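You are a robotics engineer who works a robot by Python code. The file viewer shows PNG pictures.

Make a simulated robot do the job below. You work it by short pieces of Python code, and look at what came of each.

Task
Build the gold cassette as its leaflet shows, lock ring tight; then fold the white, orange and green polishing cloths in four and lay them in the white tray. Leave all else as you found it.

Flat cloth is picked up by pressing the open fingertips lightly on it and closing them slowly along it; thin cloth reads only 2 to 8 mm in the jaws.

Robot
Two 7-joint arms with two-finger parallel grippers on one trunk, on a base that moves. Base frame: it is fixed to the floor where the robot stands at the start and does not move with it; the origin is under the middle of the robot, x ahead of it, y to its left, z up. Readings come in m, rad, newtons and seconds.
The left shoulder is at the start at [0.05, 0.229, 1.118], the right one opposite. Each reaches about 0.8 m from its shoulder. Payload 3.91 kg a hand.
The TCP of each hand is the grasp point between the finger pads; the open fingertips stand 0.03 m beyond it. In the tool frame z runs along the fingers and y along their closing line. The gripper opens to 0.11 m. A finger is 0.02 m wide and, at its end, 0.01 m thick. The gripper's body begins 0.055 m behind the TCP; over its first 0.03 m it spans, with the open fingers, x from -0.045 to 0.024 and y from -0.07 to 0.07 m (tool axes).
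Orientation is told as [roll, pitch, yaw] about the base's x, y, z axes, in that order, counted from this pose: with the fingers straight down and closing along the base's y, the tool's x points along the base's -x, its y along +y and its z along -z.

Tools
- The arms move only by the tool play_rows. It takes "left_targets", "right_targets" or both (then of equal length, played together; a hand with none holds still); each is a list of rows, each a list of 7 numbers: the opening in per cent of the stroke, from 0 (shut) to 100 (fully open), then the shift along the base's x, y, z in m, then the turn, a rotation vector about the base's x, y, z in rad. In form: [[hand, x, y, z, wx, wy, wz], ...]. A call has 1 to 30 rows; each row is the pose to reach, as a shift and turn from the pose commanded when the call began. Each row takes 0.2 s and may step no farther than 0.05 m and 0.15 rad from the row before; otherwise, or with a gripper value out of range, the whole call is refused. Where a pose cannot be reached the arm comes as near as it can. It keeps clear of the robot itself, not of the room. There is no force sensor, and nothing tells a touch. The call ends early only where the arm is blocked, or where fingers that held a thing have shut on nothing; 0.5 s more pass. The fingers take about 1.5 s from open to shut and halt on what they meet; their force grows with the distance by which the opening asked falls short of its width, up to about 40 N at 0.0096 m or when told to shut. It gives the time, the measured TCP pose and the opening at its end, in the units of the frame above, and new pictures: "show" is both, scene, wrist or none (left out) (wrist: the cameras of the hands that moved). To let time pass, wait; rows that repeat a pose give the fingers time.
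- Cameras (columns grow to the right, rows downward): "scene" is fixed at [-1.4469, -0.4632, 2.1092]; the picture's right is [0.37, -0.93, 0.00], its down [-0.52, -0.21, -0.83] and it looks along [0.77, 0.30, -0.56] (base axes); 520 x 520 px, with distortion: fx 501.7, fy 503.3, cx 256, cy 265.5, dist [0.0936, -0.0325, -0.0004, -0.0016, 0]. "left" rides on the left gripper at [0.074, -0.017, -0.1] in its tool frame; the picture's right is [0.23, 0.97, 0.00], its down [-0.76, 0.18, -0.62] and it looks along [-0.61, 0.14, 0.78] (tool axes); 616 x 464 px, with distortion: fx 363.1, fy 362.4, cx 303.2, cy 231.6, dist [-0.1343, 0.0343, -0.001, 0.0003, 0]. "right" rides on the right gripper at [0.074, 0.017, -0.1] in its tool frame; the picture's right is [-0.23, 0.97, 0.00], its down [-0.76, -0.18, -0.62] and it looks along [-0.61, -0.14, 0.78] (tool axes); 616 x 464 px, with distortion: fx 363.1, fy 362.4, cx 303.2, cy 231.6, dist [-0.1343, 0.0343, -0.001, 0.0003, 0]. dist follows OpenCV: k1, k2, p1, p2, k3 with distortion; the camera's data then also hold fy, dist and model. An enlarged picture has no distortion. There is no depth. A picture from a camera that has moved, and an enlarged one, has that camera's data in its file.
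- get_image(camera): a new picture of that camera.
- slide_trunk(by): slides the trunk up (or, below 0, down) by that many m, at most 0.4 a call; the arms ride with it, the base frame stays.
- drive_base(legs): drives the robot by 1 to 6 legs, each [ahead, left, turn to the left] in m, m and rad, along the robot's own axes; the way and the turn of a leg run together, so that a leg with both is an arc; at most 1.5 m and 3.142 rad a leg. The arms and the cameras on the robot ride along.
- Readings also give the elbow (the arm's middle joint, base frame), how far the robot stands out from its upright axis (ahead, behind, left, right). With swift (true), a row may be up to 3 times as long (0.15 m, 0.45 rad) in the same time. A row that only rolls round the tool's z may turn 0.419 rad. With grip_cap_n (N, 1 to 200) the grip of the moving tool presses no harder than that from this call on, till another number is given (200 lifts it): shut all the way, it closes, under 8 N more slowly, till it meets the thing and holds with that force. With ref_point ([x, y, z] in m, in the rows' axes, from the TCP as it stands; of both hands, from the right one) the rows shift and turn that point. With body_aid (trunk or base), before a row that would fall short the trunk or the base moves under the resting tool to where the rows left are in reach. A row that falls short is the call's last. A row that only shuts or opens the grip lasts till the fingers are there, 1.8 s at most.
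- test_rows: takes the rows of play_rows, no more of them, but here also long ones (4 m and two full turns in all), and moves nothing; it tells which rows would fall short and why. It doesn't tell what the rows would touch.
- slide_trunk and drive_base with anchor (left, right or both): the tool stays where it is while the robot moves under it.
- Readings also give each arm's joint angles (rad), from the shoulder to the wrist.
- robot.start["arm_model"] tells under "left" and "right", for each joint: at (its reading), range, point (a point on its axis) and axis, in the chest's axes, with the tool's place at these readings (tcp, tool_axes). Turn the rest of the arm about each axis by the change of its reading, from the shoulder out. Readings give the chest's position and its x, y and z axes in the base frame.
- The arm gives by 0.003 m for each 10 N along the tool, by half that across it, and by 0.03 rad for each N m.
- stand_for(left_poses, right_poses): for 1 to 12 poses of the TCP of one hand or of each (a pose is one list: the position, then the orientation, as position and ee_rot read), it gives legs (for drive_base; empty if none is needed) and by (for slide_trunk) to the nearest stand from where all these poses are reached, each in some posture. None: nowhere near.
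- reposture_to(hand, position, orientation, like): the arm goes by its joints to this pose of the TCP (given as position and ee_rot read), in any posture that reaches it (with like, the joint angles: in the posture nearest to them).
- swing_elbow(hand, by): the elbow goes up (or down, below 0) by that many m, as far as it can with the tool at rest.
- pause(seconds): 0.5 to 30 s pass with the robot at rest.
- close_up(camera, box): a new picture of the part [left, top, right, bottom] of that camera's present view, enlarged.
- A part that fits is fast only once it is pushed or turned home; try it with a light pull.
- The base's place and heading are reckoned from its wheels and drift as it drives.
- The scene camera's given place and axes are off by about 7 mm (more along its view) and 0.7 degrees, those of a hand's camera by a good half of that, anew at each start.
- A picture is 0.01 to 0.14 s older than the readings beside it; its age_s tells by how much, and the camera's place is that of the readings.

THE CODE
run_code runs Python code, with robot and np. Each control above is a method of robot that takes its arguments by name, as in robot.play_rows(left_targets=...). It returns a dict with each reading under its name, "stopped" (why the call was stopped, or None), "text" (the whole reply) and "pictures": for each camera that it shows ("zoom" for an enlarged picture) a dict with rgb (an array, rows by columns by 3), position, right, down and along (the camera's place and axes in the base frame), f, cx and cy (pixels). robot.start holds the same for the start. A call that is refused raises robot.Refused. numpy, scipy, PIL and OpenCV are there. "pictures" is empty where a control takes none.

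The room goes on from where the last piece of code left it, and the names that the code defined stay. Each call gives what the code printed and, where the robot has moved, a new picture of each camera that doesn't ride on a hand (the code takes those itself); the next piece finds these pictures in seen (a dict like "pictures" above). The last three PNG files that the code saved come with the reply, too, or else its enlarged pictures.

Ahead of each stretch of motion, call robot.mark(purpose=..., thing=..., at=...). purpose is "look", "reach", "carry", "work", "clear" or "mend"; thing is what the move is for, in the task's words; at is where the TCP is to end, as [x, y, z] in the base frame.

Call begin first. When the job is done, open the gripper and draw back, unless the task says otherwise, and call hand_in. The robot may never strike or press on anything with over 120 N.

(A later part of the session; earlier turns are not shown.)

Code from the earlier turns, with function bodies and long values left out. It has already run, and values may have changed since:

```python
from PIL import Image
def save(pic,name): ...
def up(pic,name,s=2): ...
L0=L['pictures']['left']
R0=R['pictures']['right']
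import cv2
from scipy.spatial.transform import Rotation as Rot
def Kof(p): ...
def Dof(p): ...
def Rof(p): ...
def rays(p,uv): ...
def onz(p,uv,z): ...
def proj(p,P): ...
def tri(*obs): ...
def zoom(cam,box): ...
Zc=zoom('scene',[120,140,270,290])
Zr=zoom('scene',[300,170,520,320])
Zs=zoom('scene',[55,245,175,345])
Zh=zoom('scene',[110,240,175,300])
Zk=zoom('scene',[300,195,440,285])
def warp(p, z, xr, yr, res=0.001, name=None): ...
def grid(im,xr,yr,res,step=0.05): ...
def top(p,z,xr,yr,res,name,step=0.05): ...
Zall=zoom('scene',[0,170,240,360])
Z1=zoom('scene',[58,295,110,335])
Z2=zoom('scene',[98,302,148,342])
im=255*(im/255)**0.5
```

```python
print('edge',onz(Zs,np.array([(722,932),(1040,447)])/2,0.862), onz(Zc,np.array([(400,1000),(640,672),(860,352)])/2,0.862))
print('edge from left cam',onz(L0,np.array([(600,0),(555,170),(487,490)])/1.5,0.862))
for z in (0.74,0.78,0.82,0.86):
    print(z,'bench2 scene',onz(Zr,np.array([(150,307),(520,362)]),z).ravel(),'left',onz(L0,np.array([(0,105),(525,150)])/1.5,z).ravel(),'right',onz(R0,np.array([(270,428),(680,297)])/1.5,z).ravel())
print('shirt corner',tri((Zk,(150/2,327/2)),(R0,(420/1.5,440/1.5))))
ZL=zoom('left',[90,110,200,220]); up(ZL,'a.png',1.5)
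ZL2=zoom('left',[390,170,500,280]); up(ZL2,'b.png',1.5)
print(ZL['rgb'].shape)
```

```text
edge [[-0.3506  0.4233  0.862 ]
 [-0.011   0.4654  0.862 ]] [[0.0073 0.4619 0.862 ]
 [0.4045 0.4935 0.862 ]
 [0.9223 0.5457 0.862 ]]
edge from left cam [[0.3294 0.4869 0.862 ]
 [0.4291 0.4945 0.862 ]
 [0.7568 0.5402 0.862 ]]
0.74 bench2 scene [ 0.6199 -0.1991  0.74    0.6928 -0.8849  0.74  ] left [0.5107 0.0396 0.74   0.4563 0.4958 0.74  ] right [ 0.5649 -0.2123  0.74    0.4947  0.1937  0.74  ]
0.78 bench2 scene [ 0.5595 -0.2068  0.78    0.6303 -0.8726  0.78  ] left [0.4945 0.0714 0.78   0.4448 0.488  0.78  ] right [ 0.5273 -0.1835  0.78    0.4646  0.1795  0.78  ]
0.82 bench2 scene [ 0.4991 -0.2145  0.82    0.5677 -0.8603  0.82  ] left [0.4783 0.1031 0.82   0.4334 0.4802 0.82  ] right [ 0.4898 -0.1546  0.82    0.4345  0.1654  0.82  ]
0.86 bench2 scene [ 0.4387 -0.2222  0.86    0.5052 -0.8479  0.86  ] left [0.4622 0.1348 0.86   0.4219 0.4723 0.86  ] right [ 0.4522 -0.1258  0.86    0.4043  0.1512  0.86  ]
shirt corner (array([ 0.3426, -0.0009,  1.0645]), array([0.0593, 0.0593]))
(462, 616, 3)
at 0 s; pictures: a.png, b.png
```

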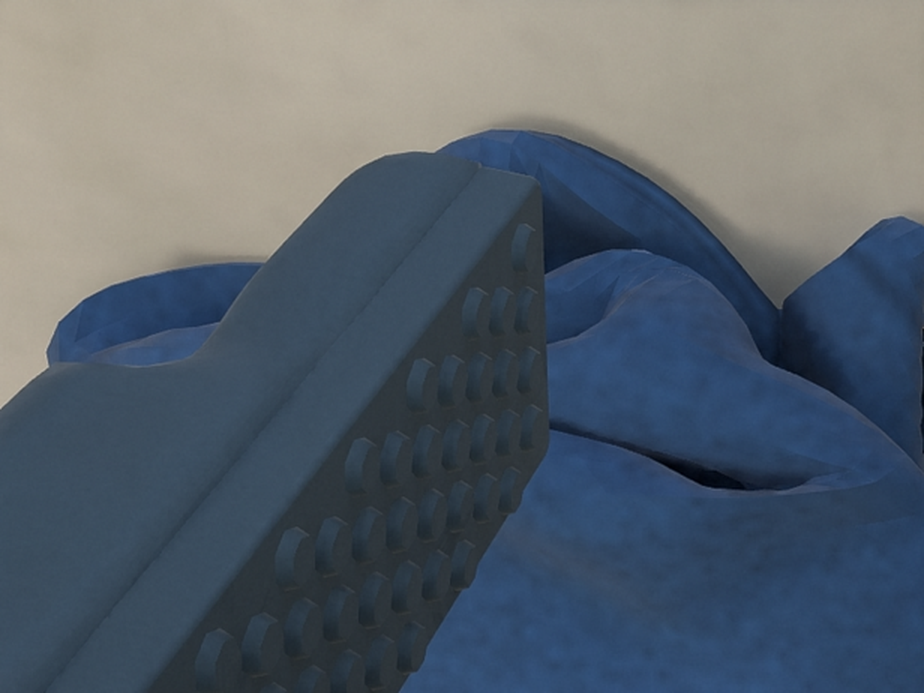

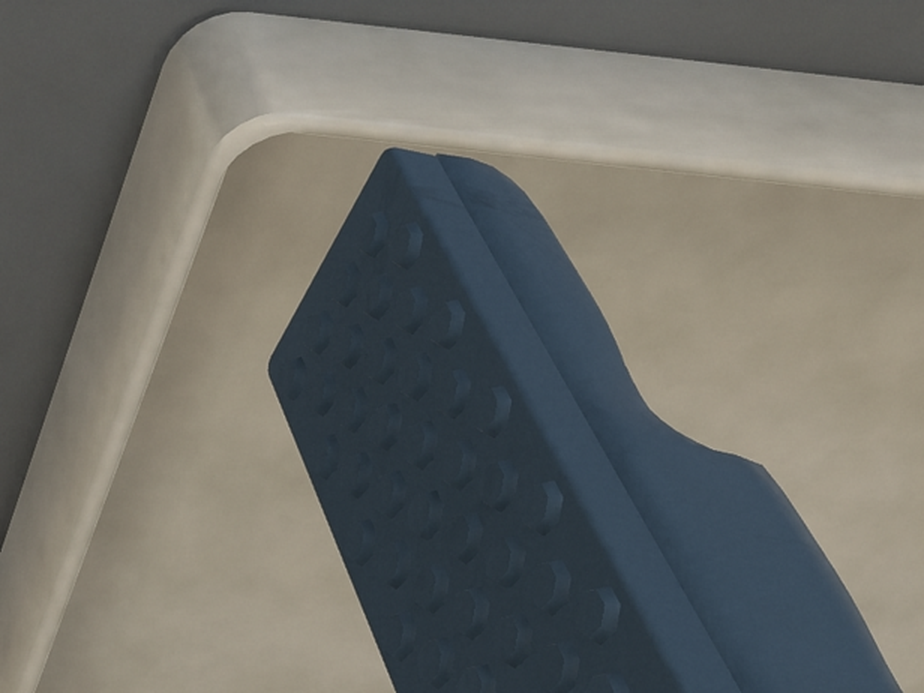

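```python
R0T=np.diag([-1.,1,-1])
def Rtool(rpy): return Rot.from_euler('xyz',rpy).as_matrix()@R0T
def rpy_of(R): return Rot.from_matrix(R@R0T).as_euler('xyz')
ST=dict(robot.start)
def tcp(h,st=None):
    st=st or ST
    return np.array(st[h+'_position'],float),Rtool(st[h+'_ee_rot'])
p,Rm=tcp('left')
for y,Z in ((-0.055,ZL),(0.055,ZL2)):
    print(proj(Z,[p+Rm@np.array([x,y,0.03]) for x in (0.01,-0.01)])*1.5)
print('cam in tool',Rm.T@(L0['position']-p),Rm.T@Rof(L0))
p,Rm=tcp('right')
print('cam in tool',Rm.T@(R0['position']-p),Rm.T@Rof(R0))
ZR=zoom('right',[120,170,230,280]); up(ZR,'a.png',1.5)
ZR2=zoom('right',[410,110,520,220]); up(ZR2,'b.png',1.5)
for y,Z in ((-0.055,ZR),(0.055,ZR2)):
    print(proj(Z,[p+Rm@np.array([x,y,0.03]) for x in (0.01,-0.01)])*1.5)
```

```text
[[631.3    131.7574]
 [631.857  405.4333]]
[[397.2274  92.7302]
 [275.316  319.5527]]
cam in tool [ 0.0731 -0.0175 -0.1004] [[ 0.2267 -0.762  -0.6066]
 [ 0.974   0.177   0.1416]
 [-0.0005 -0.6229  0.7823]]
cam in tool [ 0.0747  0.0175 -0.1016] [[-0.2279 -0.7614 -0.6069]
 [ 0.9737 -0.1779 -0.1425]
 [ 0.0005 -0.6234  0.7819]]
[[457.6299 100.6989]
 [577.6492 325.0076]]
[[266.9543 145.2583]
 [266.9941 414.0064]]
at 0 s; pictures: a.png, b.png
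```

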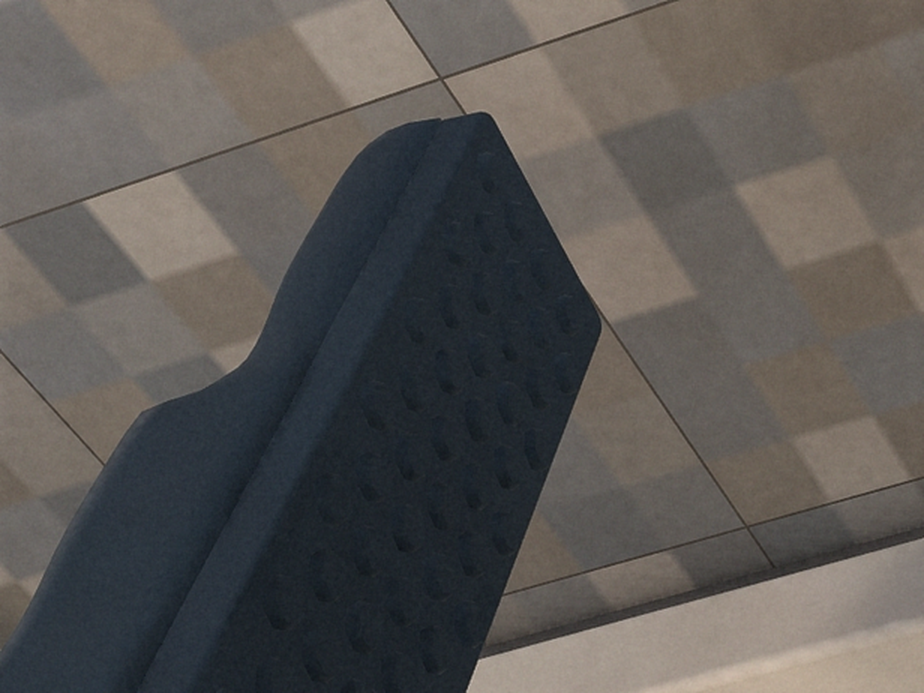

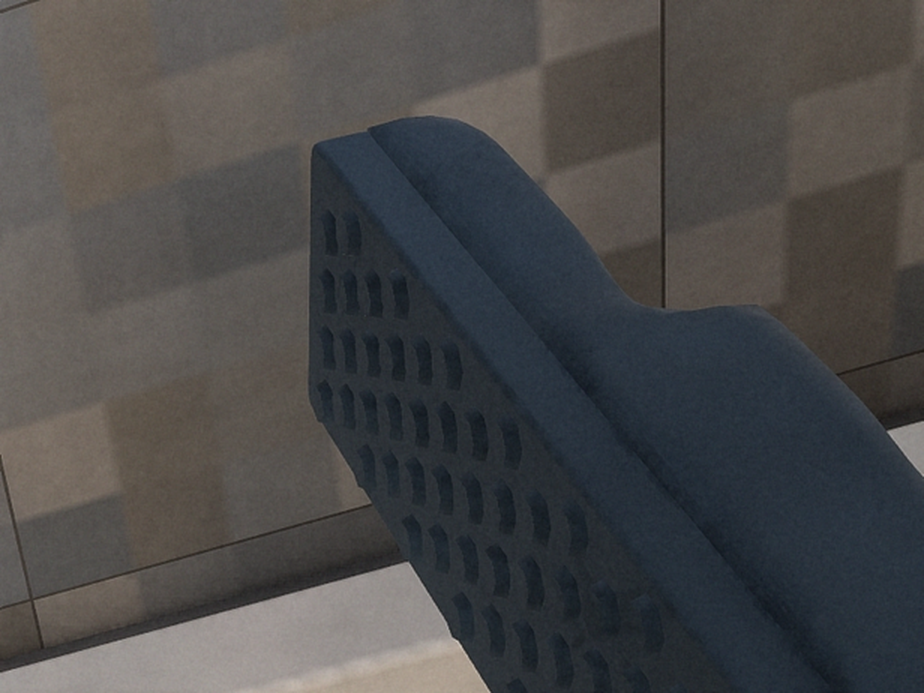

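```python
CMD={}; GRIP={'left':100,'right':100}
def upd(r):
    for k,v in r.items():
        if k!='pictures': ST[k]=v
def sync(hs=('left','right')):
    for h in hs: CMD[h]=tcp(h)
def show(hs=('left','right')):
    for h in hs: print(h,np.array(ST[h+'_position']),np.array(ST[h+'_ee_rot']),'w',ST[h+'_width'],'q',ST[h+'_joint angles'],'el',ST[h+'_elbow'])
    print('t',ST['clock'],'base',ST['robot x, y, heading'],'chest',ST['chest position'],'stopped',ST['stopped'])
def arc(target):
    x,y,hd=ST['robot x, y, heading']; th=target[2]-hd
    d=Rot.from_euler('z',-hd).as_matrix()[:2,:2]@(np.array(target[:2])-[x,y])
    M=np.eye(2) if abs(th)<1e-4 else np.array([[np.sin(th),-(1-np.cos(th))],[1-np.cos(th),np.sin(th)]])/th
    return [float(v) for v in np.linalg.solve(M,d)]+[float(th)]
leg=arc((0.12,0.195,1.667)); print(leg)
robot.mark(purpose='reach',thing='largest gold sprocket',at=[-0.34,0.55,1.10])
r=robot.drive_base(legs=[leg]); upd(r); sync(); print(r['text'])
def shot(h):
    r=robot.get_image(camera=h); p=r['pictures'][h]
    if h!='scene': p['tcp']=tcp(h); p['w']=ST[h+'_width']; p['hand']=h
    return p
L1=shot('left');R1=shot('right'); up(L1,'a.png',1.5);up(R1,'b.png',1.5)
for P in (L1,R1):
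    p,Rm=P['tcp']; print('cam in tool',Rm.T@(P['position']-p),Rot.from_matrix(Rm.T@Rof(P)).as_rotvec())
```

```text
[0.254792161774353, 0.04623291548880813, 1.6640000000000001]
clock: 4.5
left_position: [-0.346, 0.5394, 1.1001]
left_ee_rot: [-0.007, 0.004, 1.702]
left_width: 0.11
left_joint angles: [-0.253, 2.075, 0.414, 1.693, 2.077, -1.627, 0.309]
left_elbow: [-0.383, 0.242, 1.2652]
right_position: [0.0438, 0.4761, 1.0159]
right_ee_rot: [0.007, -0.001, 1.702]
right_width: 0.11
right_joint angles: [1.653, 0.106, -1.342, 1.972, 1.737, -1.751, 1.885]
right_elbow: [0.319, 0.5848, 1.1479]
trunk travel left (down, up): [-0.338, 0.165]
robot x, y, heading: [0.1229, 0.1992, 1.694]
stands out: [0.44, 0.3, 0.56, 0.3]
chest position: [0.1231, 0.1986, 1.1177]
chest axes: [[-0.1255, 0.9921, -0.0004], [-0.9921, -0.1255, -0.0002], [-0.0003, 0.0004, 1.0]]
cut short: leg 1
cam in tool [ 0.0737 -0.0176 -0.1005] [-0.567  -0.4506  1.288 ]
cam in tool [ 0.0734  0.0188 -0.1016] [-0.4778 -0.6039  1.7231]
at 4 s; pictures: scene, a.png, b.png
```

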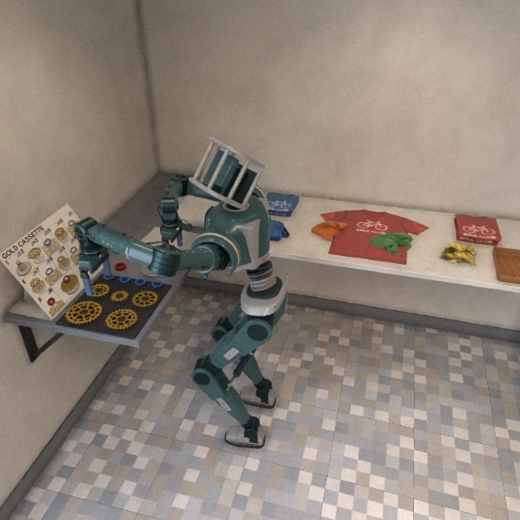

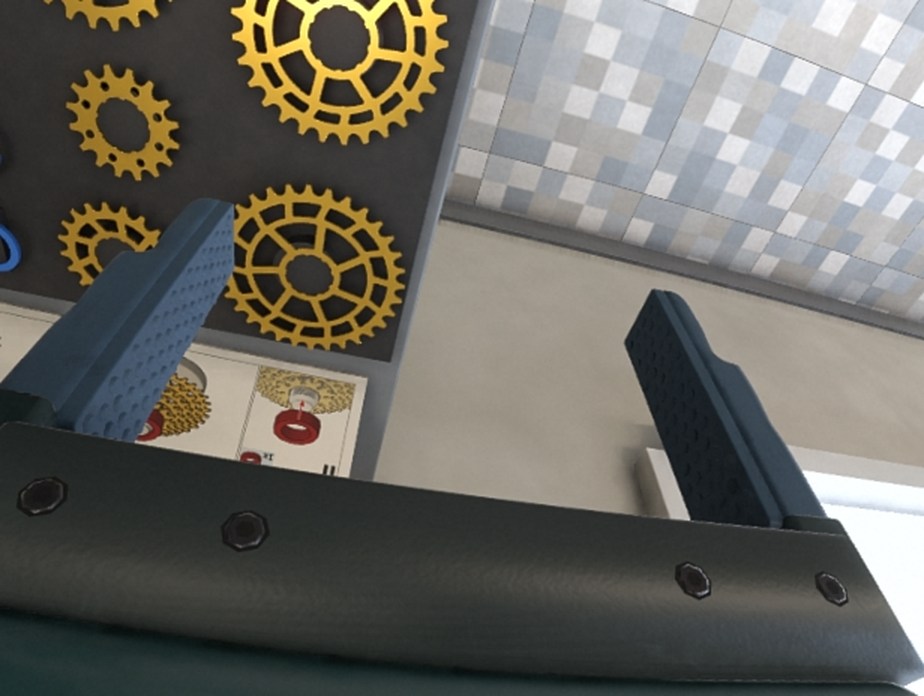

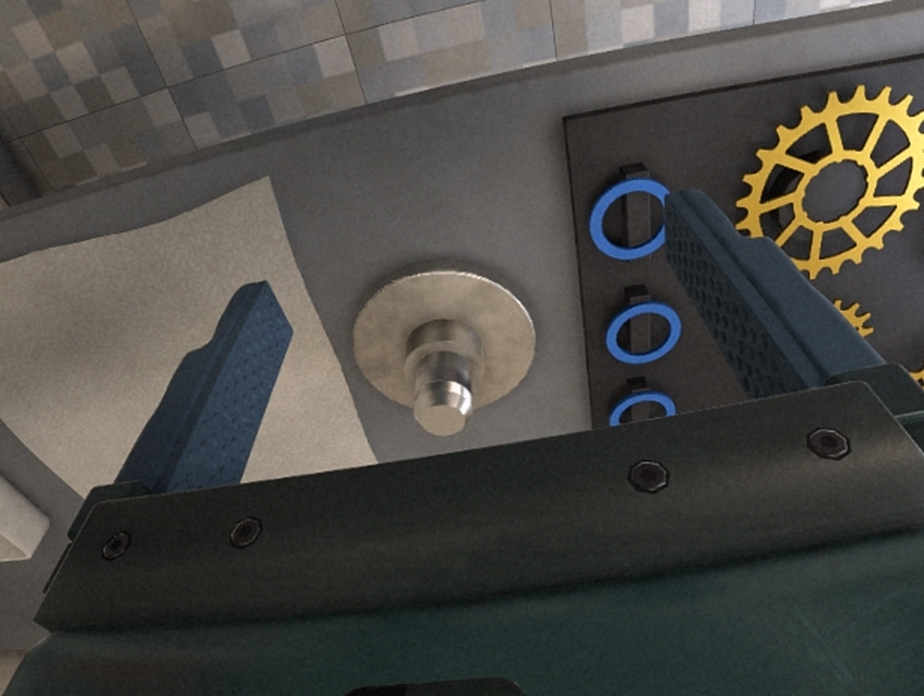

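```python
from scipy.optimize import least_squares
print(r['stopped'])
NOM={'left':(np.array([0.0735,-0.0175,-0.1005]),Rtool([-0.007,0.003,0.005]).T@Rof(L0)),'right':(np.array([0.074,0.018,-0.1013]),Rtool([0.007,-0.002,0.006]).T@Rof(R0))}
def fingerfit(h,obs,rot=False):
    t0,Rc=NOM[h]
    def res(x):
        out=[]
        for Z,P,uv in obs:
            q=dict(f=Z['f'],cx=Z['cx'],cy=Z['cy'],position=t0+x[:3]); M=Rc@Rot.from_rotvec(x[3:6]).as_matrix()
            # zoom axes equal camera axes
            q.update(right=M[:,0],down=M[:,1],along=M[:,2])
            out+=list((proj(q,np.array(P))-np.array(uv)/1.5)/2)
        return np.r_[out,x[3:6]/0.005,x[:3]/0.005]
    s=least_squares(res,np.zeros(6),x_scale=0.001); print(h,s.x,s.fun); return s.x
print([ (Z['right'],Z['f'],Z['cx'],Z['cy']) for Z in (ZL,ZL2)],L0['right'])
w=0.0555
oL=[(ZL,(0.01,-w,0.03),(542,175)),(ZL,(-0.01,-w,0.03),(549,452)),(ZL2,(0.01,w,0.03),(390,145)),(ZL2,(-0.01,w,0.03),(267,370))]
oR=[(ZR,(0.01,-w,0.03),(487,110)),(ZR,(-0.01,-w,0.03),(603,326)),(ZR2,(0.01,w,0.03),(313,143)),(ZR2,(-0.01,w,0.03),(308,407))]
COR={'left':fingerfit('left',oL),'right':fingerfit('right',oR)}
def fix(P,cor=None):
    # corrected copy of a hand picture
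    h=P['hand']; x=COR[h] if cor is None else cor; p,Rm=P['tcp']; t0,Rc=NOM[h]
    Q=dict(P); Rg=Rof(P)
    Ra=Rot.from_matrix([Rg,Rm@Rc]).mean().as_matrix()
    M=Ra@Rot.from_rotvec(x[3:6]).as_matrix()
    Q['position']=(np.asarray(P['position'])+p+Rm@t0)/2+Rm@x[:3]; Q.update(right=M[:,0],down=M[:,1],along=M[:,2]); return Q
def hz(h,box):
    Z=zoom(h,box); Z['tcp']=tcp(h); Z['w']=ST[h+'_width']; Z['hand']=h; return Z
L1a=hz('left',[130,110,290,240]); L1b=hz('left',[145,0,305,120]); R1h=hz('right',[220,170,380,300]);R1s=hz('right',[370,50,616,290])
up(R1h,'a.png',1.5); up(L1a,'b.png',1.5); up(R1s,'c.png',1.5)
```

```text
None
[(array([-0.2316,  0.9728, -0.0056]), 1426.2, 958.4, 508.1), (array([-0.2316,  0.9728, -0.0056]), 1457.5, -280.1, 258.3)] [-0.2316  0.9728 -0.0056]
left [ 0.0003  0.0027  0.0069 -0.0013  0.0001  0.0021] [-0.1253 -0.6298  0.4902  0.5244  0.1575 -0.7922 -0.5313  1.0025 -0.2563  0.0147  0.4207  0.0531  0.5434  1.3761]
right [ 0.0015 -0.0029 -0.0002 -0.0018 -0.0002  0.004 ] [-0.3227 -1.3641  0.6034  1.0522 -0.4675 -0.5668  0.2459  1.0034 -0.3596 -0.032   0.7903  0.3091 -0.5758 -0.0368]
at 4 s; pictures: a.png, b.png, c.png
```

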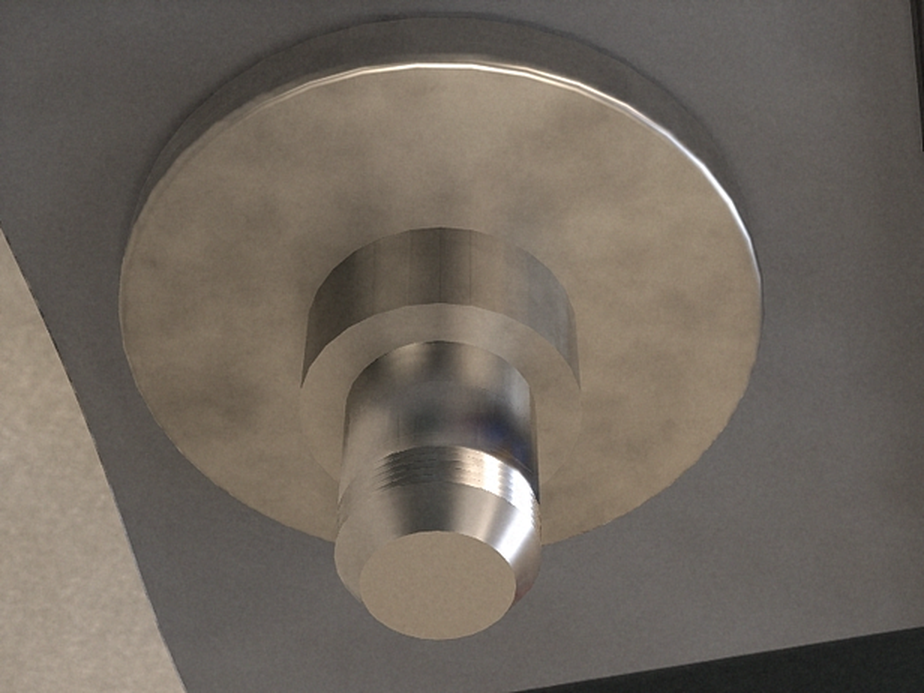

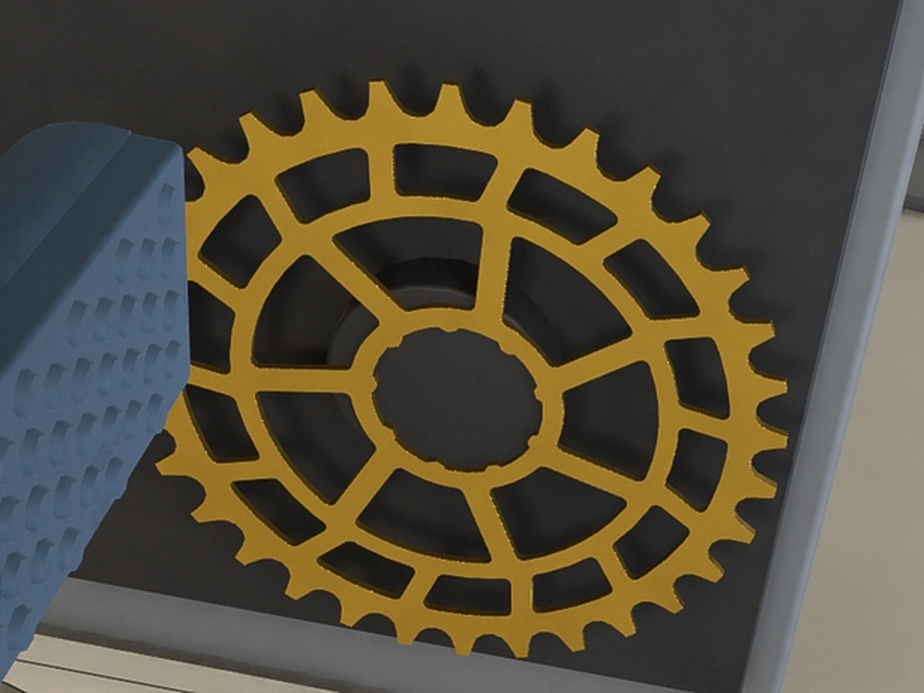

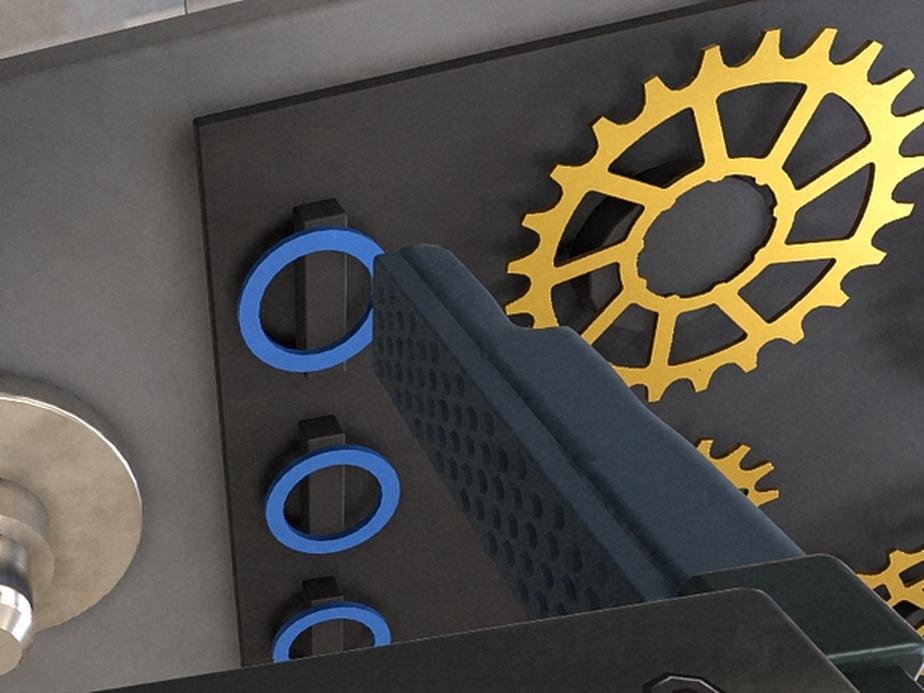

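```python
def gold(im):
    im=im.astype(float); return np.clip(((im[...,0]+im[...,1])/2-im[...,2]*1.15-10)/50,0,1)
def blue(im):
    im=im.astype(float); return np.clip((im[...,2]-im[...,0]-70)/30,0,1)
L1c=hz('left',[0,0,200,150]); R1c=hz('right',[470,40,616,260])
xr=(-0.22,-0.07); yr=(0.46,0.68); res=0.0003
ims=[]
for z in (0.870,0.880,0.890):
    a=gold(warp(fix(L1c),z,xr,yr,res)); b=gold(warp(fix(R1c),z,xr,yr,res))
    ims.append((np.dstack([a,b,b])*255).astype(np.uint8))
Image.fromarray(np.vstack(ims)).save('a.png')
top(fix(L1),0.88,(-0.4,-0.05),(0.48,0.82),0.0004,'b.png',0.02)
top(fix(R1),0.88,(-0.2,0.2),(0.43,0.72),0.0004,'c.png',0.02)
```

```text
at 4 s; pictures: a.png, b.png, c.png
```

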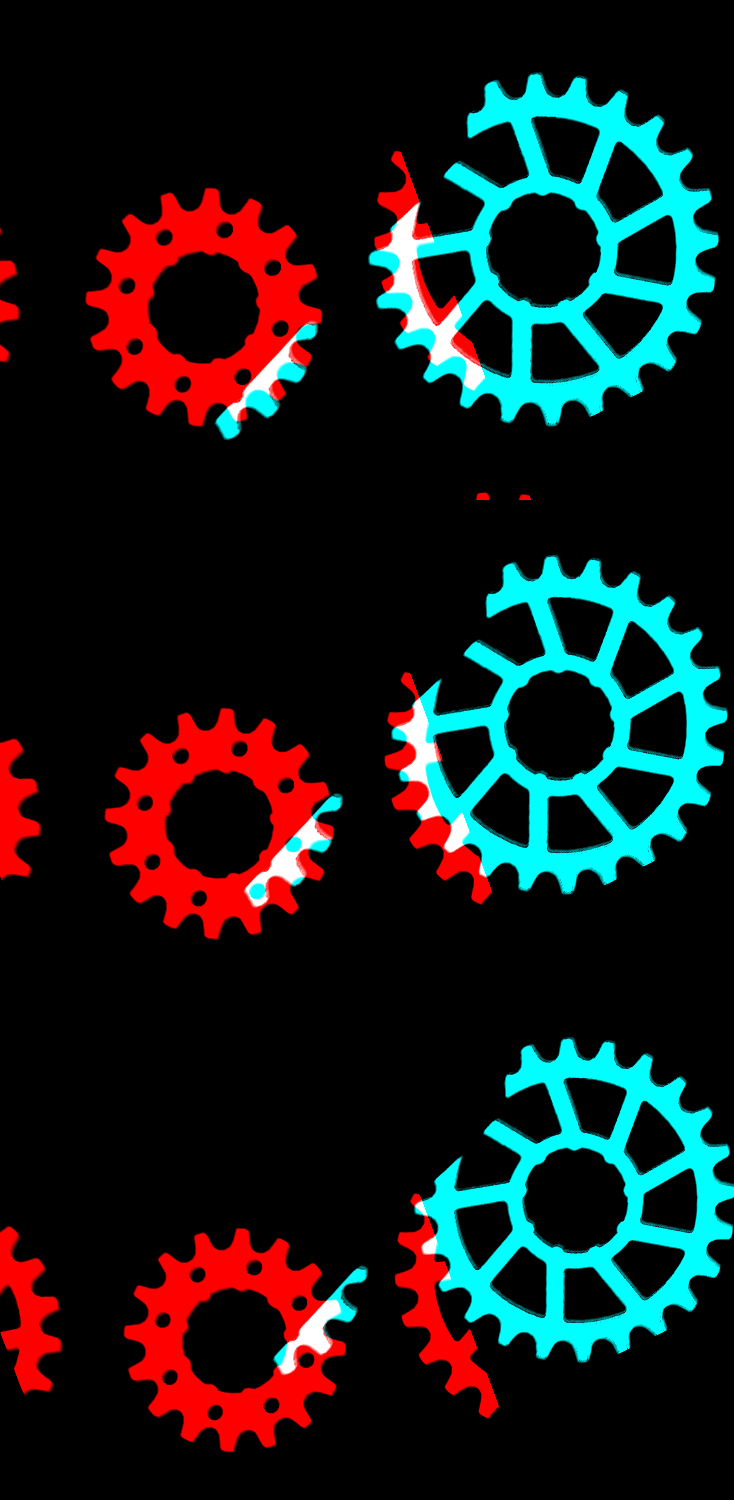

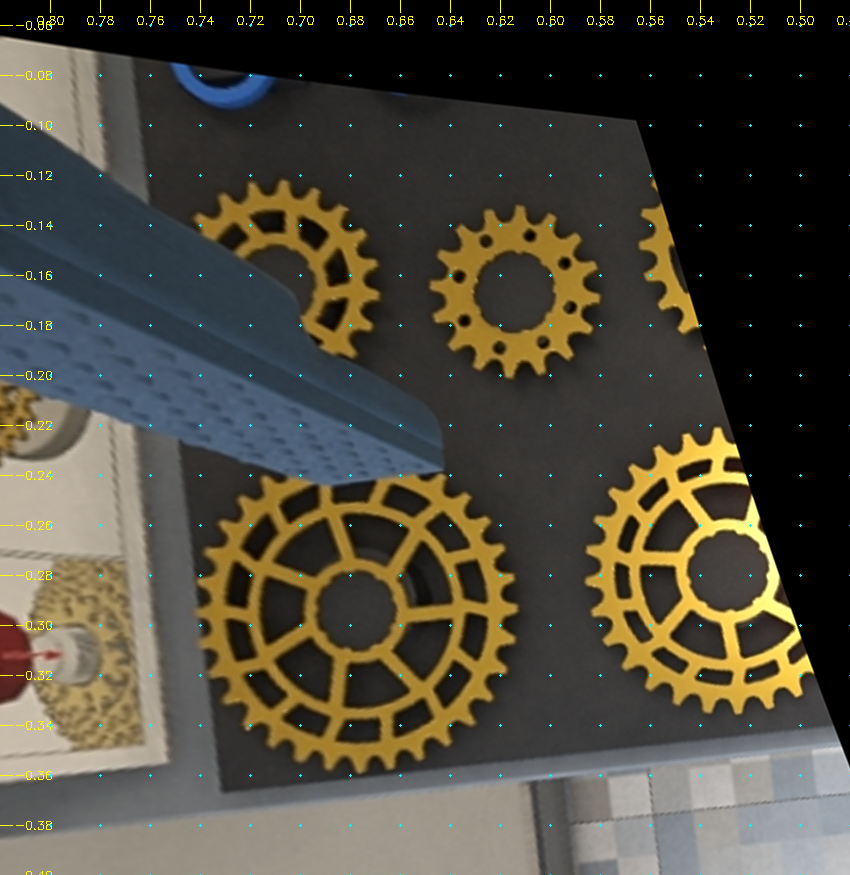

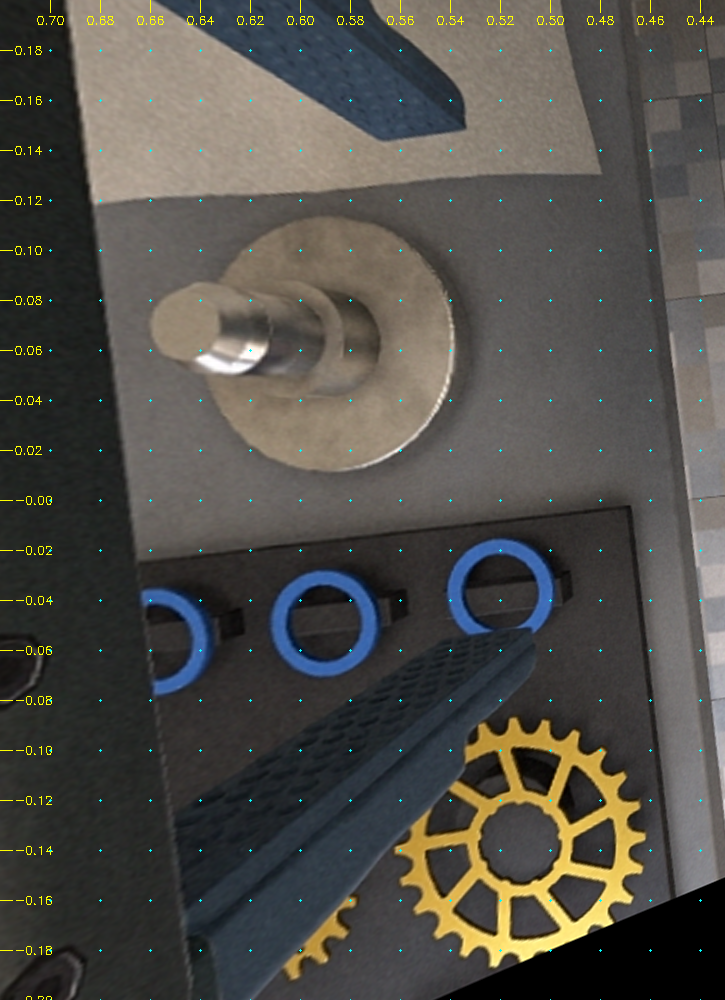

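```python
from scipy.spatial.transform import Slerp
def RT(yaw,pitch=0.,roll=0.): return Rtool([roll,pitch,yaw])
def path(h,wps,vmax=0.04,wmax=0.12,blend=0.03,n=None,ease=True,nmin=1):
    # wps: list of (pos,R or None,grip or None); returns dense poses sampled with ease in/out
    P=[CMD[h][0]];Rs=[CMD[h][1]];G=[GRIP[h]]
    for w in wps:
        w=list(w)+[None]*(3-len(w))
        P.append(np.array(w[0],float) if w[0] is not None else P[-1]);Rs.append(w[1] if w[1] is not None else Rs[-1]);G.append(w[2] if w[2] is not None else G[-1])
    P=np.array(P);RR=Rot.from_matrix(Rs)
    c=[max(np.linalg.norm(P[i+1]-P[i])/vmax,(RR[i+1]*RR[i].inv()).magnitude()/wmax,1e-4) for i in range(len(P)-1)]
    s=np.r_[0,np.cumsum(c)];T=s[-1]
    need=max(nmin,int(np.ceil(T+(1.5 if ease and T>0.6 else 0))))
    if n is None: n=need
    if n==-1: return need
    v=np.ones(n)
    if ease and n>=3:
        v[0]=0.55;v[-1]=0.35
        if n>=5: v[1]=0.9;v[-2]=0.75
    t=np.clip(np.cumsum(v)/v.sum()*T,0,T)
    def pos(t): return np.array([np.interp(t,s,P[:,k]) for k in range(3)]).T
    out=pos(t)
    if blend>0 and len(P)>2:
        for i in range(n-1):
            b=min(blend/vmax,t[i],T-t[i]); out[i]=pos(np.linspace(t[i]-b,t[i]+b,9)).mean(0)
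    Ro=Slerp(s,RR)(t).as_matrix(); g=np.interp(t,s,G)
    return [(out[i],Ro[i],float(g[i])) for i in range(n)]
def torows(h,poses):
    p0,R0_=CMD[h]
    return [[float(np.clip(g,0,100))]+[float(x) for x in p-p0]+[float(x) for x in Rot.from_matrix(R@R0_.T).as_rotvec()] for p,R,g in poses]
LOG=[]
def play(ps,test=False,quiet=False,**kw):
    n=len(next(iter(ps.values())))
    if test:
        idx=np.unique(np.linspace(0,n-1,min(n,30)).round().astype(int))
        r=robot.test_rows(**{h+'_targets':torows(h,[p[i] for i in idx]) for h,p in ps.items()}); print(r['text']); return r
    for a in range(0,n,30):
        r=robot.play_rows(**{h+'_targets':torows(h,p[a:a+30]) for h,p in ps.items()},**kw); upd(r); LOG.append(r['text'])
        extra=[l for l in r['text'].split('\n') if l.split(':')[0] not in robot.start]
        if extra: print('NOTE',extra)
        for h,p in ps.items():
            q=p[a:a+30][-1]; CMD[h]=(q[0],q[1]); GRIP[h]=q[2]
        if r['stopped']:
            print('STOPPED',r['stopped']); sync(list(ps)); break
    if not quiet:
        for h in ps:
            p,Rm=tcp(h); print(h,p,'err mm',(p-CMD[h][0])*1000,'rot err',Rot.from_matrix(Rm@CMD[h][1].T).as_rotvec(),'w',ST[h+'_width'],'q',ST[h+'_joint angles'],'t',ST['clock'])
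    return r
def go(left=None,right=None,test=False,vmax=0.04,wmax=0.12,blend=0.03,ease=True,nmin=1,**kw):
    W={h:w for h,w in (('left',left),('right',right)) if w is not None}
    n=max(path(h,w,vmax,wmax,blend,-1,ease,nmin) for h,w in W.items())
    return play({h:path(h,w,vmax,wmax,blend,n,ease) for h,w in W.items()},test=test,**kw)
def pct(w): return 100*w/0.11
def mark(p,t,at): robot.mark(purpose=p,thing=t,at=[float(x) for x in at])
wl=[((-0.255,0.655,0.985),RT(np.pi/2),pct(0.068))]
wr=[((0.17,0.52,1.04),RT(2.3,-0.2)),((0.28,0.60,1.0),RT(3.14,-0.52))]
go(wl,wr,test=True)
print(robot.test_rows(left_targets=torows('left',[(np.array(p),RT(np.pi/2),50) for p in [(-0.255,0.68,0.9),(-0.255,0.68,0.98),(0.1,0.59,0.98),(0.06,0.59,0.92),(-0.07,0.735,0.9),(0.02,0.74,0.9)]]))['text'])
```

```text
every row is in reach
left hand would fall short: row 3, 4, 5, 6 (row 3: joint 1, 2 at its end (1 is at the shoulder); short by 0.165 m and 0.0 rad; another posture of the arm reaches the last pose; with body_aid the robot looks for a place from which the rows are in reach)
at 4 s; pictures: scene
```

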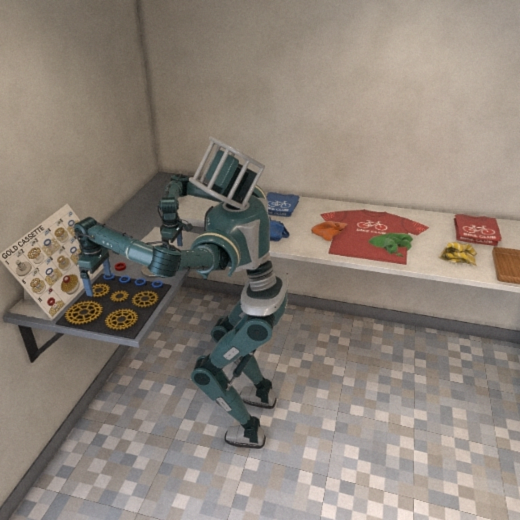

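```python
AM=robot.start['arm_model']
def chest():
    return np.array(ST['chest position']),np.array(ST['chest axes']).T
def fk_c(h,q,full=False):
    m=AM[h];Rm=np.eye(3);t=np.zeros(3);pts=[];axs=[]
    for i in range(7):
        a=np.array(m['axis'][i]);a=a/np.linalg.norm(a);c=np.array(m['point'][i])
        pts.append(Rm@c+t);axs.append(Rm@a)
        Ri=cv2.Rodrigues(a*(q[i]-m['at'][i]))[0]
        t=Rm@(c-Ri@c)+t;Rm=Rm@Ri
    p=Rm@np.array(m['tcp'])+t;Rt=Rm@np.array(m['tool_axes']).T
    return (p,Rt,np.array(pts),np.array(axs)) if full else (p,Rt)
def fk(h,q,ch=None):
    c,A=ch or chest();p,Rt,pts,_=fk_c(h,q,True);return c+A@p,A@Rt,c+pts@A.T
def ik(h,p,Rt,q0,ch=None,wq=0.02,elbow_z=None):
    c,A=ch or chest();pc=A.T@(np.array(p)-c);Rc=A.T@Rt;rg=np.array(AM[h]['range']);q0=np.array(q0,float)
    def res(q):
        a,b,pts,_=fk_c(h,q,True)
        o=[(a-pc)*10,cv2.Rodrigues(b@Rc.T)[0].ravel()*2,(q-q0)*wq]
        if elbow_z is not None: o.append([(pts[3][2]+c[2]-elbow_z)*2])
        return np.concatenate(o)
    s=least_squares(res,np.clip(q0,rg[:,0]+1e-3,rg[:,1]-1e-3),bounds=(rg[:,0],rg[:,1]))
    return s.x,np.linalg.norm(s.fun[:3])/10,np.linalg.norm(s.fun[3:6])/2
print(fk('left',ST['left_joint angles'])[0],ST['left_position'])
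print(AM['left']['range'])
poses=[(-0.255,0.655,0.985),(-0.255,0.68,0.9),(-0.24,0.53,0.9),(0.1,0.59,0.98),(0.06,0.59,0.92),(-0.07,0.735,0.9),(0.02,0.74,0.9)]
for ez in (1.2,1.12,1.05):
    q=np.array([1.6,0.8,1.4,1.0,1.6,-1.6,0.])
    for p in poses:
        q,e,er=ik('left',p,RT(np.pi/2),q,elbow_z=ez);print(ez,p,q.round(2),round(e,4),round(er,3),fk('left',q)[2][3].round(2))
```

```text
[-0.3458  0.5391  1.1004] [-0.346, 0.5394, 1.1001]
[[-1.15192, 2.96706], [-0.40143, 2.56563], [-2.56563, 2.56563], [0.03491, 2.51327], [-2.86234, 2.86234], [-2.00713, 2.00713], [-3.00197, 3.00197]]
1.2 (-0.255, 0.655, 0.985) [ 2.01  0.91 -2.03  1.56  1.84 -1.48  0.44] 0.0001 0.0 [-0.37  0.38  1.2 ]
1.2 (-0.255, 0.68, 0.9) [ 1.98  0.76 -2.33  1.45  1.95 -1.17  0.37] 0.0 0.0 [-0.34  0.41  1.2 ]
1.2 (-0.24, 0.53, 0.9) [ 2.3   1.14 -2.54  2.1   1.69 -1.19  0.68] 0.0 0.0 [-0.4  0.3  1.2]
1.2 (0.1, 0.59, 0.98) [ 1.85  0.19 -1.71  1.72  1.83 -1.45  1.36] 0.0 0.0 [-0.19  0.51  1.2 ]
1.2 (0.06, 0.59, 0.92) [ 1.87  0.28 -1.92  1.81  1.8  -1.25  1.32] 0.0 0.0 [-0.21  0.5   1.2 ]
1.2 (-0.07, 0.735, 0.9) [ 1.89  0.29 -2.23  1.25  2.07 -1.17  0.63] 0.0 0.0 [-0.22  0.5   1.2 ]
1.2 (0.02, 0.74, 0.9) [ 1.88  0.05 -2.25  1.12  2.18 -1.16  0.71] 0.0 0.0 [-0.15  0.52  1.2 ]
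1.12 (-0.255, 0.655, 0.985) [ 1.55  0.95 -1.36  1.56  1.56 -1.76  0.48] 0.0 0.0 [-0.37  0.38  1.12]
1.12 (-0.255, 0.68, 0.9) [ 1.59  0.89 -1.69  1.45  1.6  -1.47  0.43] 0.0 0.0 [-0.36  0.4   1.12]
1.12 (-0.24, 0.53, 0.9) [ 1.62  1.29 -1.72  2.1   1.53 -1.47  0.69] 0.0 0.0 [-0.41  0.29  1.12]
1.12 (0.1, 0.59, 0.98) [ 1.57  0.19 -1.4   1.72  1.59 -1.74  1.4 ] 0.0 0.0 [-0.19  0.52  1.12]
1.12 (0.06, 0.59, 0.92) [ 1.58  0.33 -1.61  1.81  1.57 -1.54  1.36] 0.0 0.0 [-0.23  0.51  1.12]
1.12 (-0.07, 0.735, 0.9) [ 1.59  0.41 -1.69  1.25  1.62 -1.47  0.72] 0.0 0.0 [-0.25  0.5   1.12]
1.12 (0.02, 0.74, 0.9) [ 1.59  0.18 -1.7   1.12  1.64 -1.47  0.82] 0.0 0.0 [-0.18  0.52  1.12]
1.05 (-0.255, 0.655, 0.985) [ 1.21  0.84 -0.84  1.56  1.3  -2.01  0.44] 0.0001 0.001 [-0.36  0.4   1.05]
1.05 (-0.255, 0.68, 0.9) [ 1.22  0.84 -1.11  1.45  1.31 -1.72  0.41] 0.0 0.0 [-0.35  0.4   1.05]
1.05 (-0.24, 0.53, 0.9) [ 0.87  1.22 -0.86  2.1   1.4  -1.72  0.66] 0.0 0.0 [-0.41  0.28  1.05]
1.05 (0.1, 0.59, 0.98) [ 1.32  0.12 -1.14  1.72  1.37 -2.    1.38] 0.0 0.0 [-0.17  0.52  1.05]
1.05 (0.06, 0.59, 0.92) [ 1.33  0.3  -1.33  1.81  1.38 -1.79  1.33] 0.0 0.0 [-0.22  0.5   1.05]
1.05 (-0.07, 0.735, 0.9) [ 1.32  0.38 -1.23  1.25  1.27 -1.72  0.68] 0.0 0.0 [-0.24  0.49  1.05]
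1.05 (0.02, 0.74, 0.9) [ 1.33  0.15 -1.23  1.13  1.22 -1.73  0.78] 0.0 0.0 [-0.18  0.52  1.05]
at 4 s; pictures: none, as the robot has not moved
```

```python
q0=np.array(ST['left_joint angles'])
for tgt,ez in (((-0.255,0.60,1.02),1.17),((-0.255,0.60,1.02),1.22)):
    q1,e,er=ik('left',tgt,RT(np.pi/2),[1.8,0.93,-1.75,1.56,1.7,-1.6,0.46],elbow_z=ez);print(q1,e)
    for t in np.linspace(0,1,9):
        p,Rm,pts=fk('left',q0+(q1-q0)*t);print(round(t,2),p.round(3),Rm[:,2].round(2),pts[5].round(2),pts[3].round(2))
print('leaflet corners',onz(Zall,proj(Zall,(-0.36,0.79,0.86)),0.86))
```

```text
[ 1.9227  1.0929 -1.7272  1.7692  1.7591 -1.6928  0.5495] 6.663805276721643e-06
0.0 [-0.346  0.539  1.1  ] [ 0.01 -0.   -1.  ] [-0.35  0.54  1.29] [-0.38  0.24  1.26]
0.12 [-0.387  0.506  1.085] [ 0.07  0.04 -1.  ] [-0.4   0.5   1.27] [-0.4   0.2   1.24]
0.25 [-0.404  0.487  1.056] [ 0.15  0.07 -0.99] [-0.43  0.47  1.24] [-0.41  0.18  1.2 ]
0.38 [-0.398  0.488  1.022] [ 0.24  0.08 -0.97] [-0.44  0.47  1.21] [-0.42  0.18  1.16]
0.5 [-0.374  0.506  0.996] [ 0.31  0.07 -0.95] [-0.43  0.49  1.18] [-0.42  0.2   1.12]
0.62 [-0.338  0.533  0.983] [ 0.33  0.04 -0.94] [-0.4   0.53  1.16] [-0.42  0.23  1.11]
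0.75 [-0.301  0.56   0.984] [ 0.28  0.01 -0.96] [-0.36  0.56  1.17] [-0.42  0.27  1.11]
0.88 [-0.271  0.583  0.997] [ 0.17 -0.01 -0.98] [-0.3   0.59  1.18] [-0.41  0.31  1.13]
1.0 [-0.255  0.6    1.02 ] [ 0.  0. -1.] [-0.25  0.6   1.21] [-0.39  0.34  1.17]
[ 2.2561  1.0278 -2.1678  1.7691  1.8999 -1.5189  0.5034] 1.6736507771494705e-05
0.0 [-0.346  0.539  1.1  ] [ 0.01 -0.   -1.  ] [-0.35  0.54  1.29] [-0.38  0.24  1.26]
0.12 [-0.389  0.504  1.081] [ 0.09  0.05 -0.99] [-0.41  0.49  1.27] [-0.4   0.2   1.23]
0.25 [-0.401  0.488  1.044] [ 0.21  0.09 -0.97] [-0.44  0.47  1.23] [-0.41  0.17  1.19]
0.38 [-0.385  0.496  1.007] [ 0.32  0.11 -0.94] [-0.45  0.48  1.19] [-0.42  0.18  1.15]
0.5 [-0.349  0.521  0.981] [ 0.4   0.09 -0.91] [-0.43  0.5   1.15] [-0.42  0.21  1.12]
0.62 [-0.305  0.551  0.972] [ 0.42  0.05 -0.91] [-0.38  0.54  1.14] [-0.42  0.25  1.11]
0.75 [-0.267  0.576  0.977] [ 0.35  0.   -0.94] [-0.33  0.58  1.16] [-0.41  0.29  1.12]
0.88 [-0.247  0.592  0.993] [ 0.21 -0.02 -0.98] [-0.29  0.6   1.18] [-0.4   0.32  1.16]
1.0 [-0.255  0.6    1.02 ] [-0. -0. -1.] [-0.25  0.6   1.21] [-0.38  0.33  1.22]
leaflet corners [-0.36  0.79  0.86]
at 4 s; pictures: none, as the robot has not moved
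```

```python
def repost(h,p,R,like):
    r=robot.reposture_to(hand=h,position=[float(x) for x in p],orientation=[float(x) for x in rpy_of(R)],like=[float(x) for x in like]); upd(r); CMD[h]=(np.array(p,float),R); show([h])
    extra=[l for l in r['text'].split('\n') if l.split(':')[0] not in robot.start]
    if extra: print(extra)
mark('reach','largest gold sprocket',(-0.255,0.67,0.94))
repost('left',(-0.255,0.61,1.015),RT(np.pi/2),[1.92,1.05,-1.75,1.75,1.76,-1.68,0.55])
L2=shot('left'); L2a=hz('left',[250,130,480,300])
go(left=[((-0.255,0.672,0.94),RT(np.pi/2),pct(0.068))],right=wr)
L3=shot('left');R3=shot('right');up(L2,'a.png',1.5);up(L3,'b.png',1.5);up(R3,'c.png',1.5)
```

```text
left [-0.2551  0.6096  1.0153] [ 0.    -0.003  1.571] w 0.11 q [1.855, 1.073, -1.663, 1.735, 1.73, -1.702, 0.539] el [-0.391, 0.3443, 1.1621]
t 9.1 base [0.1229, 0.1992, 1.694] chest [0.1233, 0.1983, 1.1173] stopped None
NOTE ["left joints allow a turn about the tool's z of: [3.316, -2.443]", "right joints allow a turn about the tool's z of: [3.491, -2.443]"]
left [-0.2553  0.6719  0.9399] err mm [-0.3 -0.1 -0.1] rot err [ 0.      0.     -0.0018] w 0.0688 q [1.686, 0.911, -1.703, 1.489, 1.646, -1.536, 0.445] t 12.6
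right [0.28   0.5999 1.0003] err mm [ 0.  -0.1  0.3] rot err [ 0.     0.002 -0.006] w 0.11 q [1.25, 1.22, -1.038, 2.143, 1.868, -1.372, -0.532] t 12.6
at 13 s; pictures: scene, a.png, b.png, c.png
```

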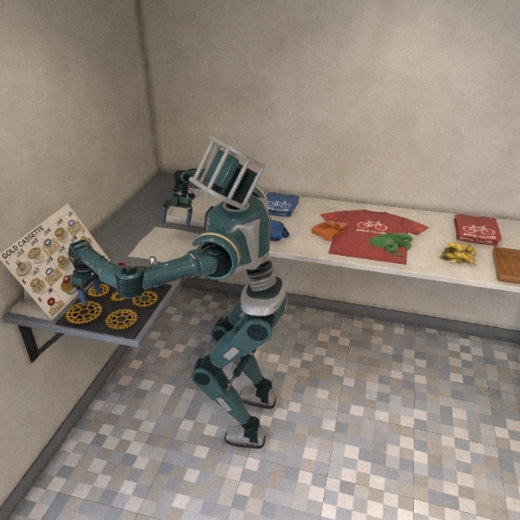

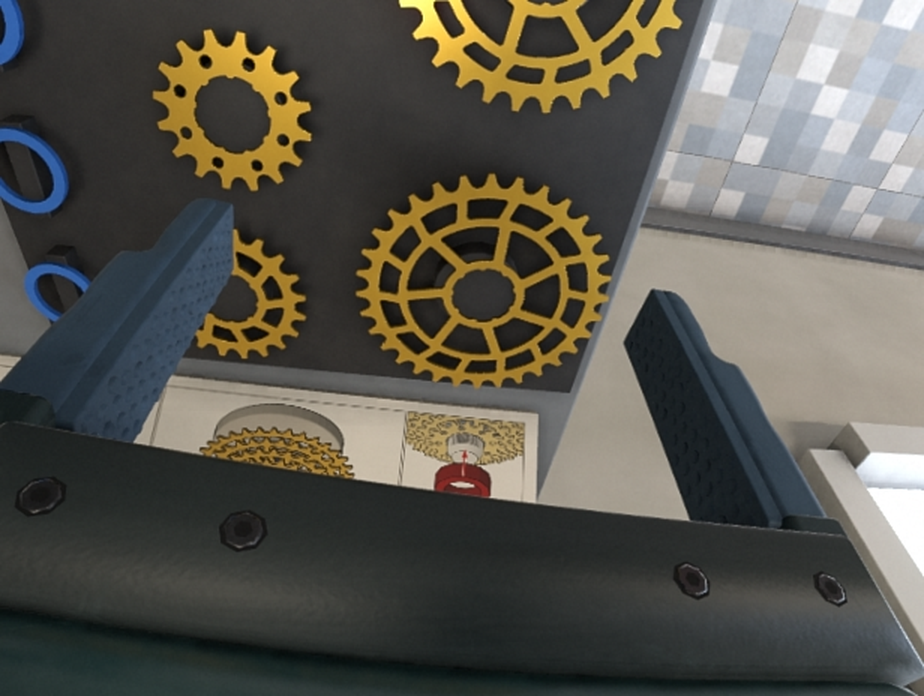

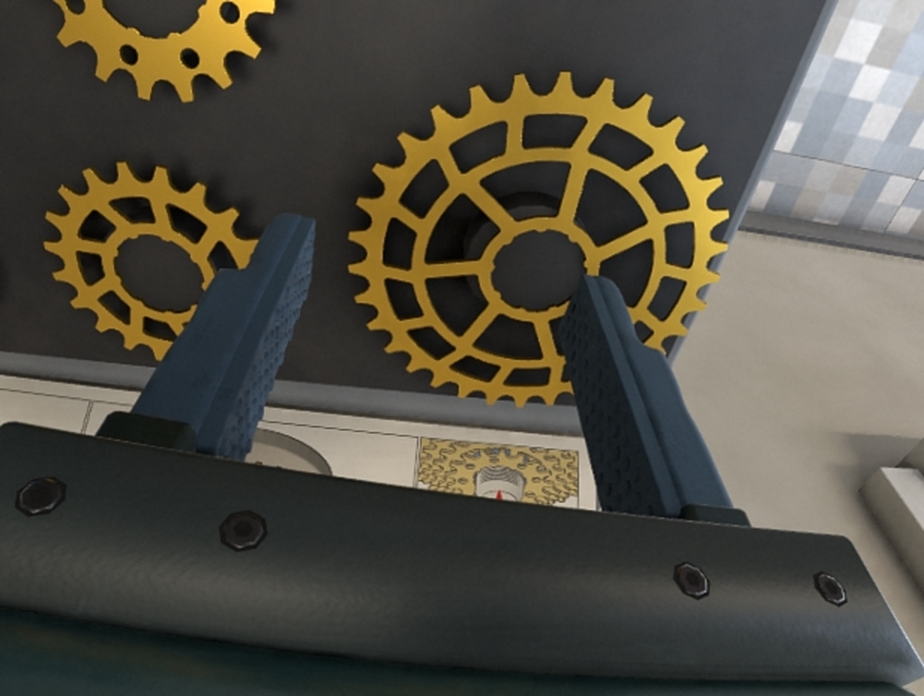

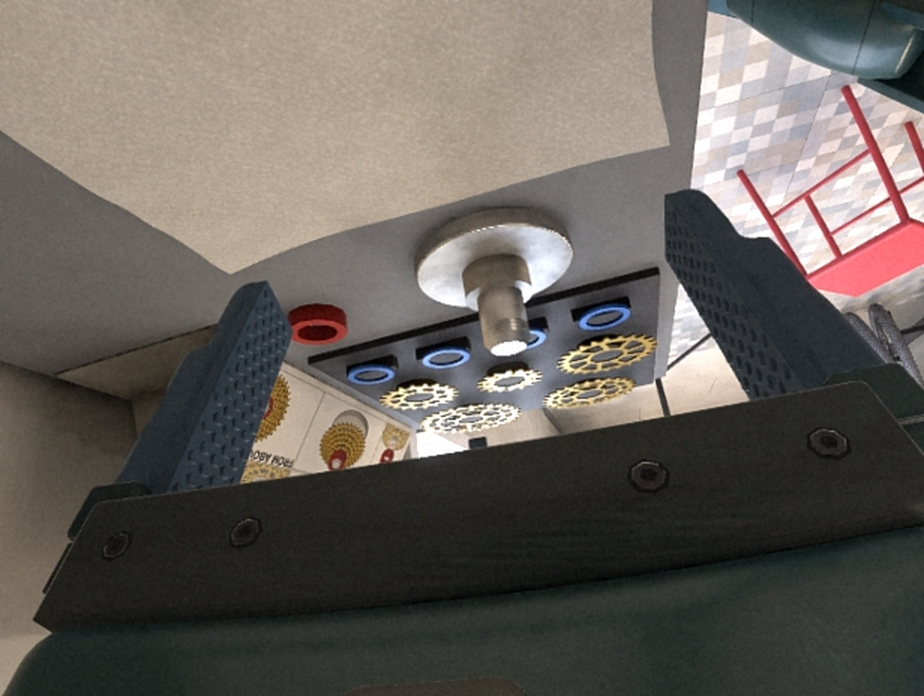

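```python
def fitcirc(pts):
    A=np.c_[2*pts,np.ones(len(pts))];s=np.linalg.lstsq(A,(pts**2).sum(1),rcond=None)[0];return s[:2],np.sqrt(s[2]+s[:2]@s[:2])
def tips(P,z,c,R,maskf=gold,thr=0.5,verbose=False):
    # circle through the outermost points (tooth tips) in the plane z
    res=0.0002;m=R+0.012;xr=(c[0]-m,c[0]+m);yr=(c[1]-m,c[1]+m)
    g=(maskf(warp(P,z,xr,yr,res))>thr).astype(np.uint8)
    n,lab,st,_=cv2.connectedComponentsWithStats(g);k=1+np.argmax(st[1:,4])
    cn=max(cv2.findContours((lab==k).astype(np.uint8),cv2.RETR_EXTERNAL,cv2.CHAIN_APPROX_NONE)[0],key=len)
    h=cv2.convexHull(cn)[:,0].astype(float);pts=np.c_[xr[1]-h[:,1]*res,yr[1]-h[:,0]*res]
    cc,rr=fitcirc(pts)
    for tol in (0.004,0.002,0.001,0.0007):
        e=np.linalg.norm(pts-cc,axis=1)-rr;sel=np.abs(e)<max(tol,np.percentile(np.abs(e),60));cc,rr=fitcirc(pts[sel])
    return cc,rr,pts[sel]
for z in (0.866,0.870,0.874,0.878):
    print(z,[ (tips(fix(P),z,(-0.294,0.68),0.068)[0].round(4),round(tips(fix(P),z,(-0.294,0.68),0.068)[1],4)) for P in (L1,L2,L3)])
ZL3=hz('left',[160,120,270,200]);ZL4=hz('left',[340,170,450,250]);up(ZL3,'a.png',1.5);up(ZL4,'b.png',1.5)
p,Rm=tcp('left')
for y,Z in ((-0.0349,ZL3),(0.0349,ZL4)):
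    print(proj(fix(Z),[p+Rm@np.array([x,y,0.03]) for x in (0.01,-0.01)])*1.5)
R3h=hz('right',[260,125,400,245]);up(R3h,'c.png',1.5)
```

```text
0.866 [(array([-0.2926,  0.6868]), np.float64(0.0677)), (array([-0.2908,  0.6873]), np.float64(0.0674)), (array([-0.2919,  0.6879]), np.float64(0.0675))]
0.87 [(array([-0.293 ,  0.6839]), np.float64(0.0668)), (array([-0.2899,  0.6848]), np.float64(0.0663)), (array([-0.2907,  0.6858]), np.float64(0.0659))]
0.874 [(array([-0.2933,  0.6813]), np.float64(0.066)), (array([-0.2891,  0.6822]), np.float64(0.0652)), (array([-0.2895,  0.6836]), np.float64(0.0643))]
0.878 [(array([-0.2937,  0.6787]), np.float64(0.0651)), (array([-0.2883,  0.6797]), np.float64(0.0641)), (array([-0.2883,  0.6815]), np.float64(0.0627))]
[[437.2695 230.7754]
 [409.3542 598.1669]]
[[401.2946 115.1889]
 [259.883  438.5094]]
at 13 s; pictures: a.png, b.png, c.png
```

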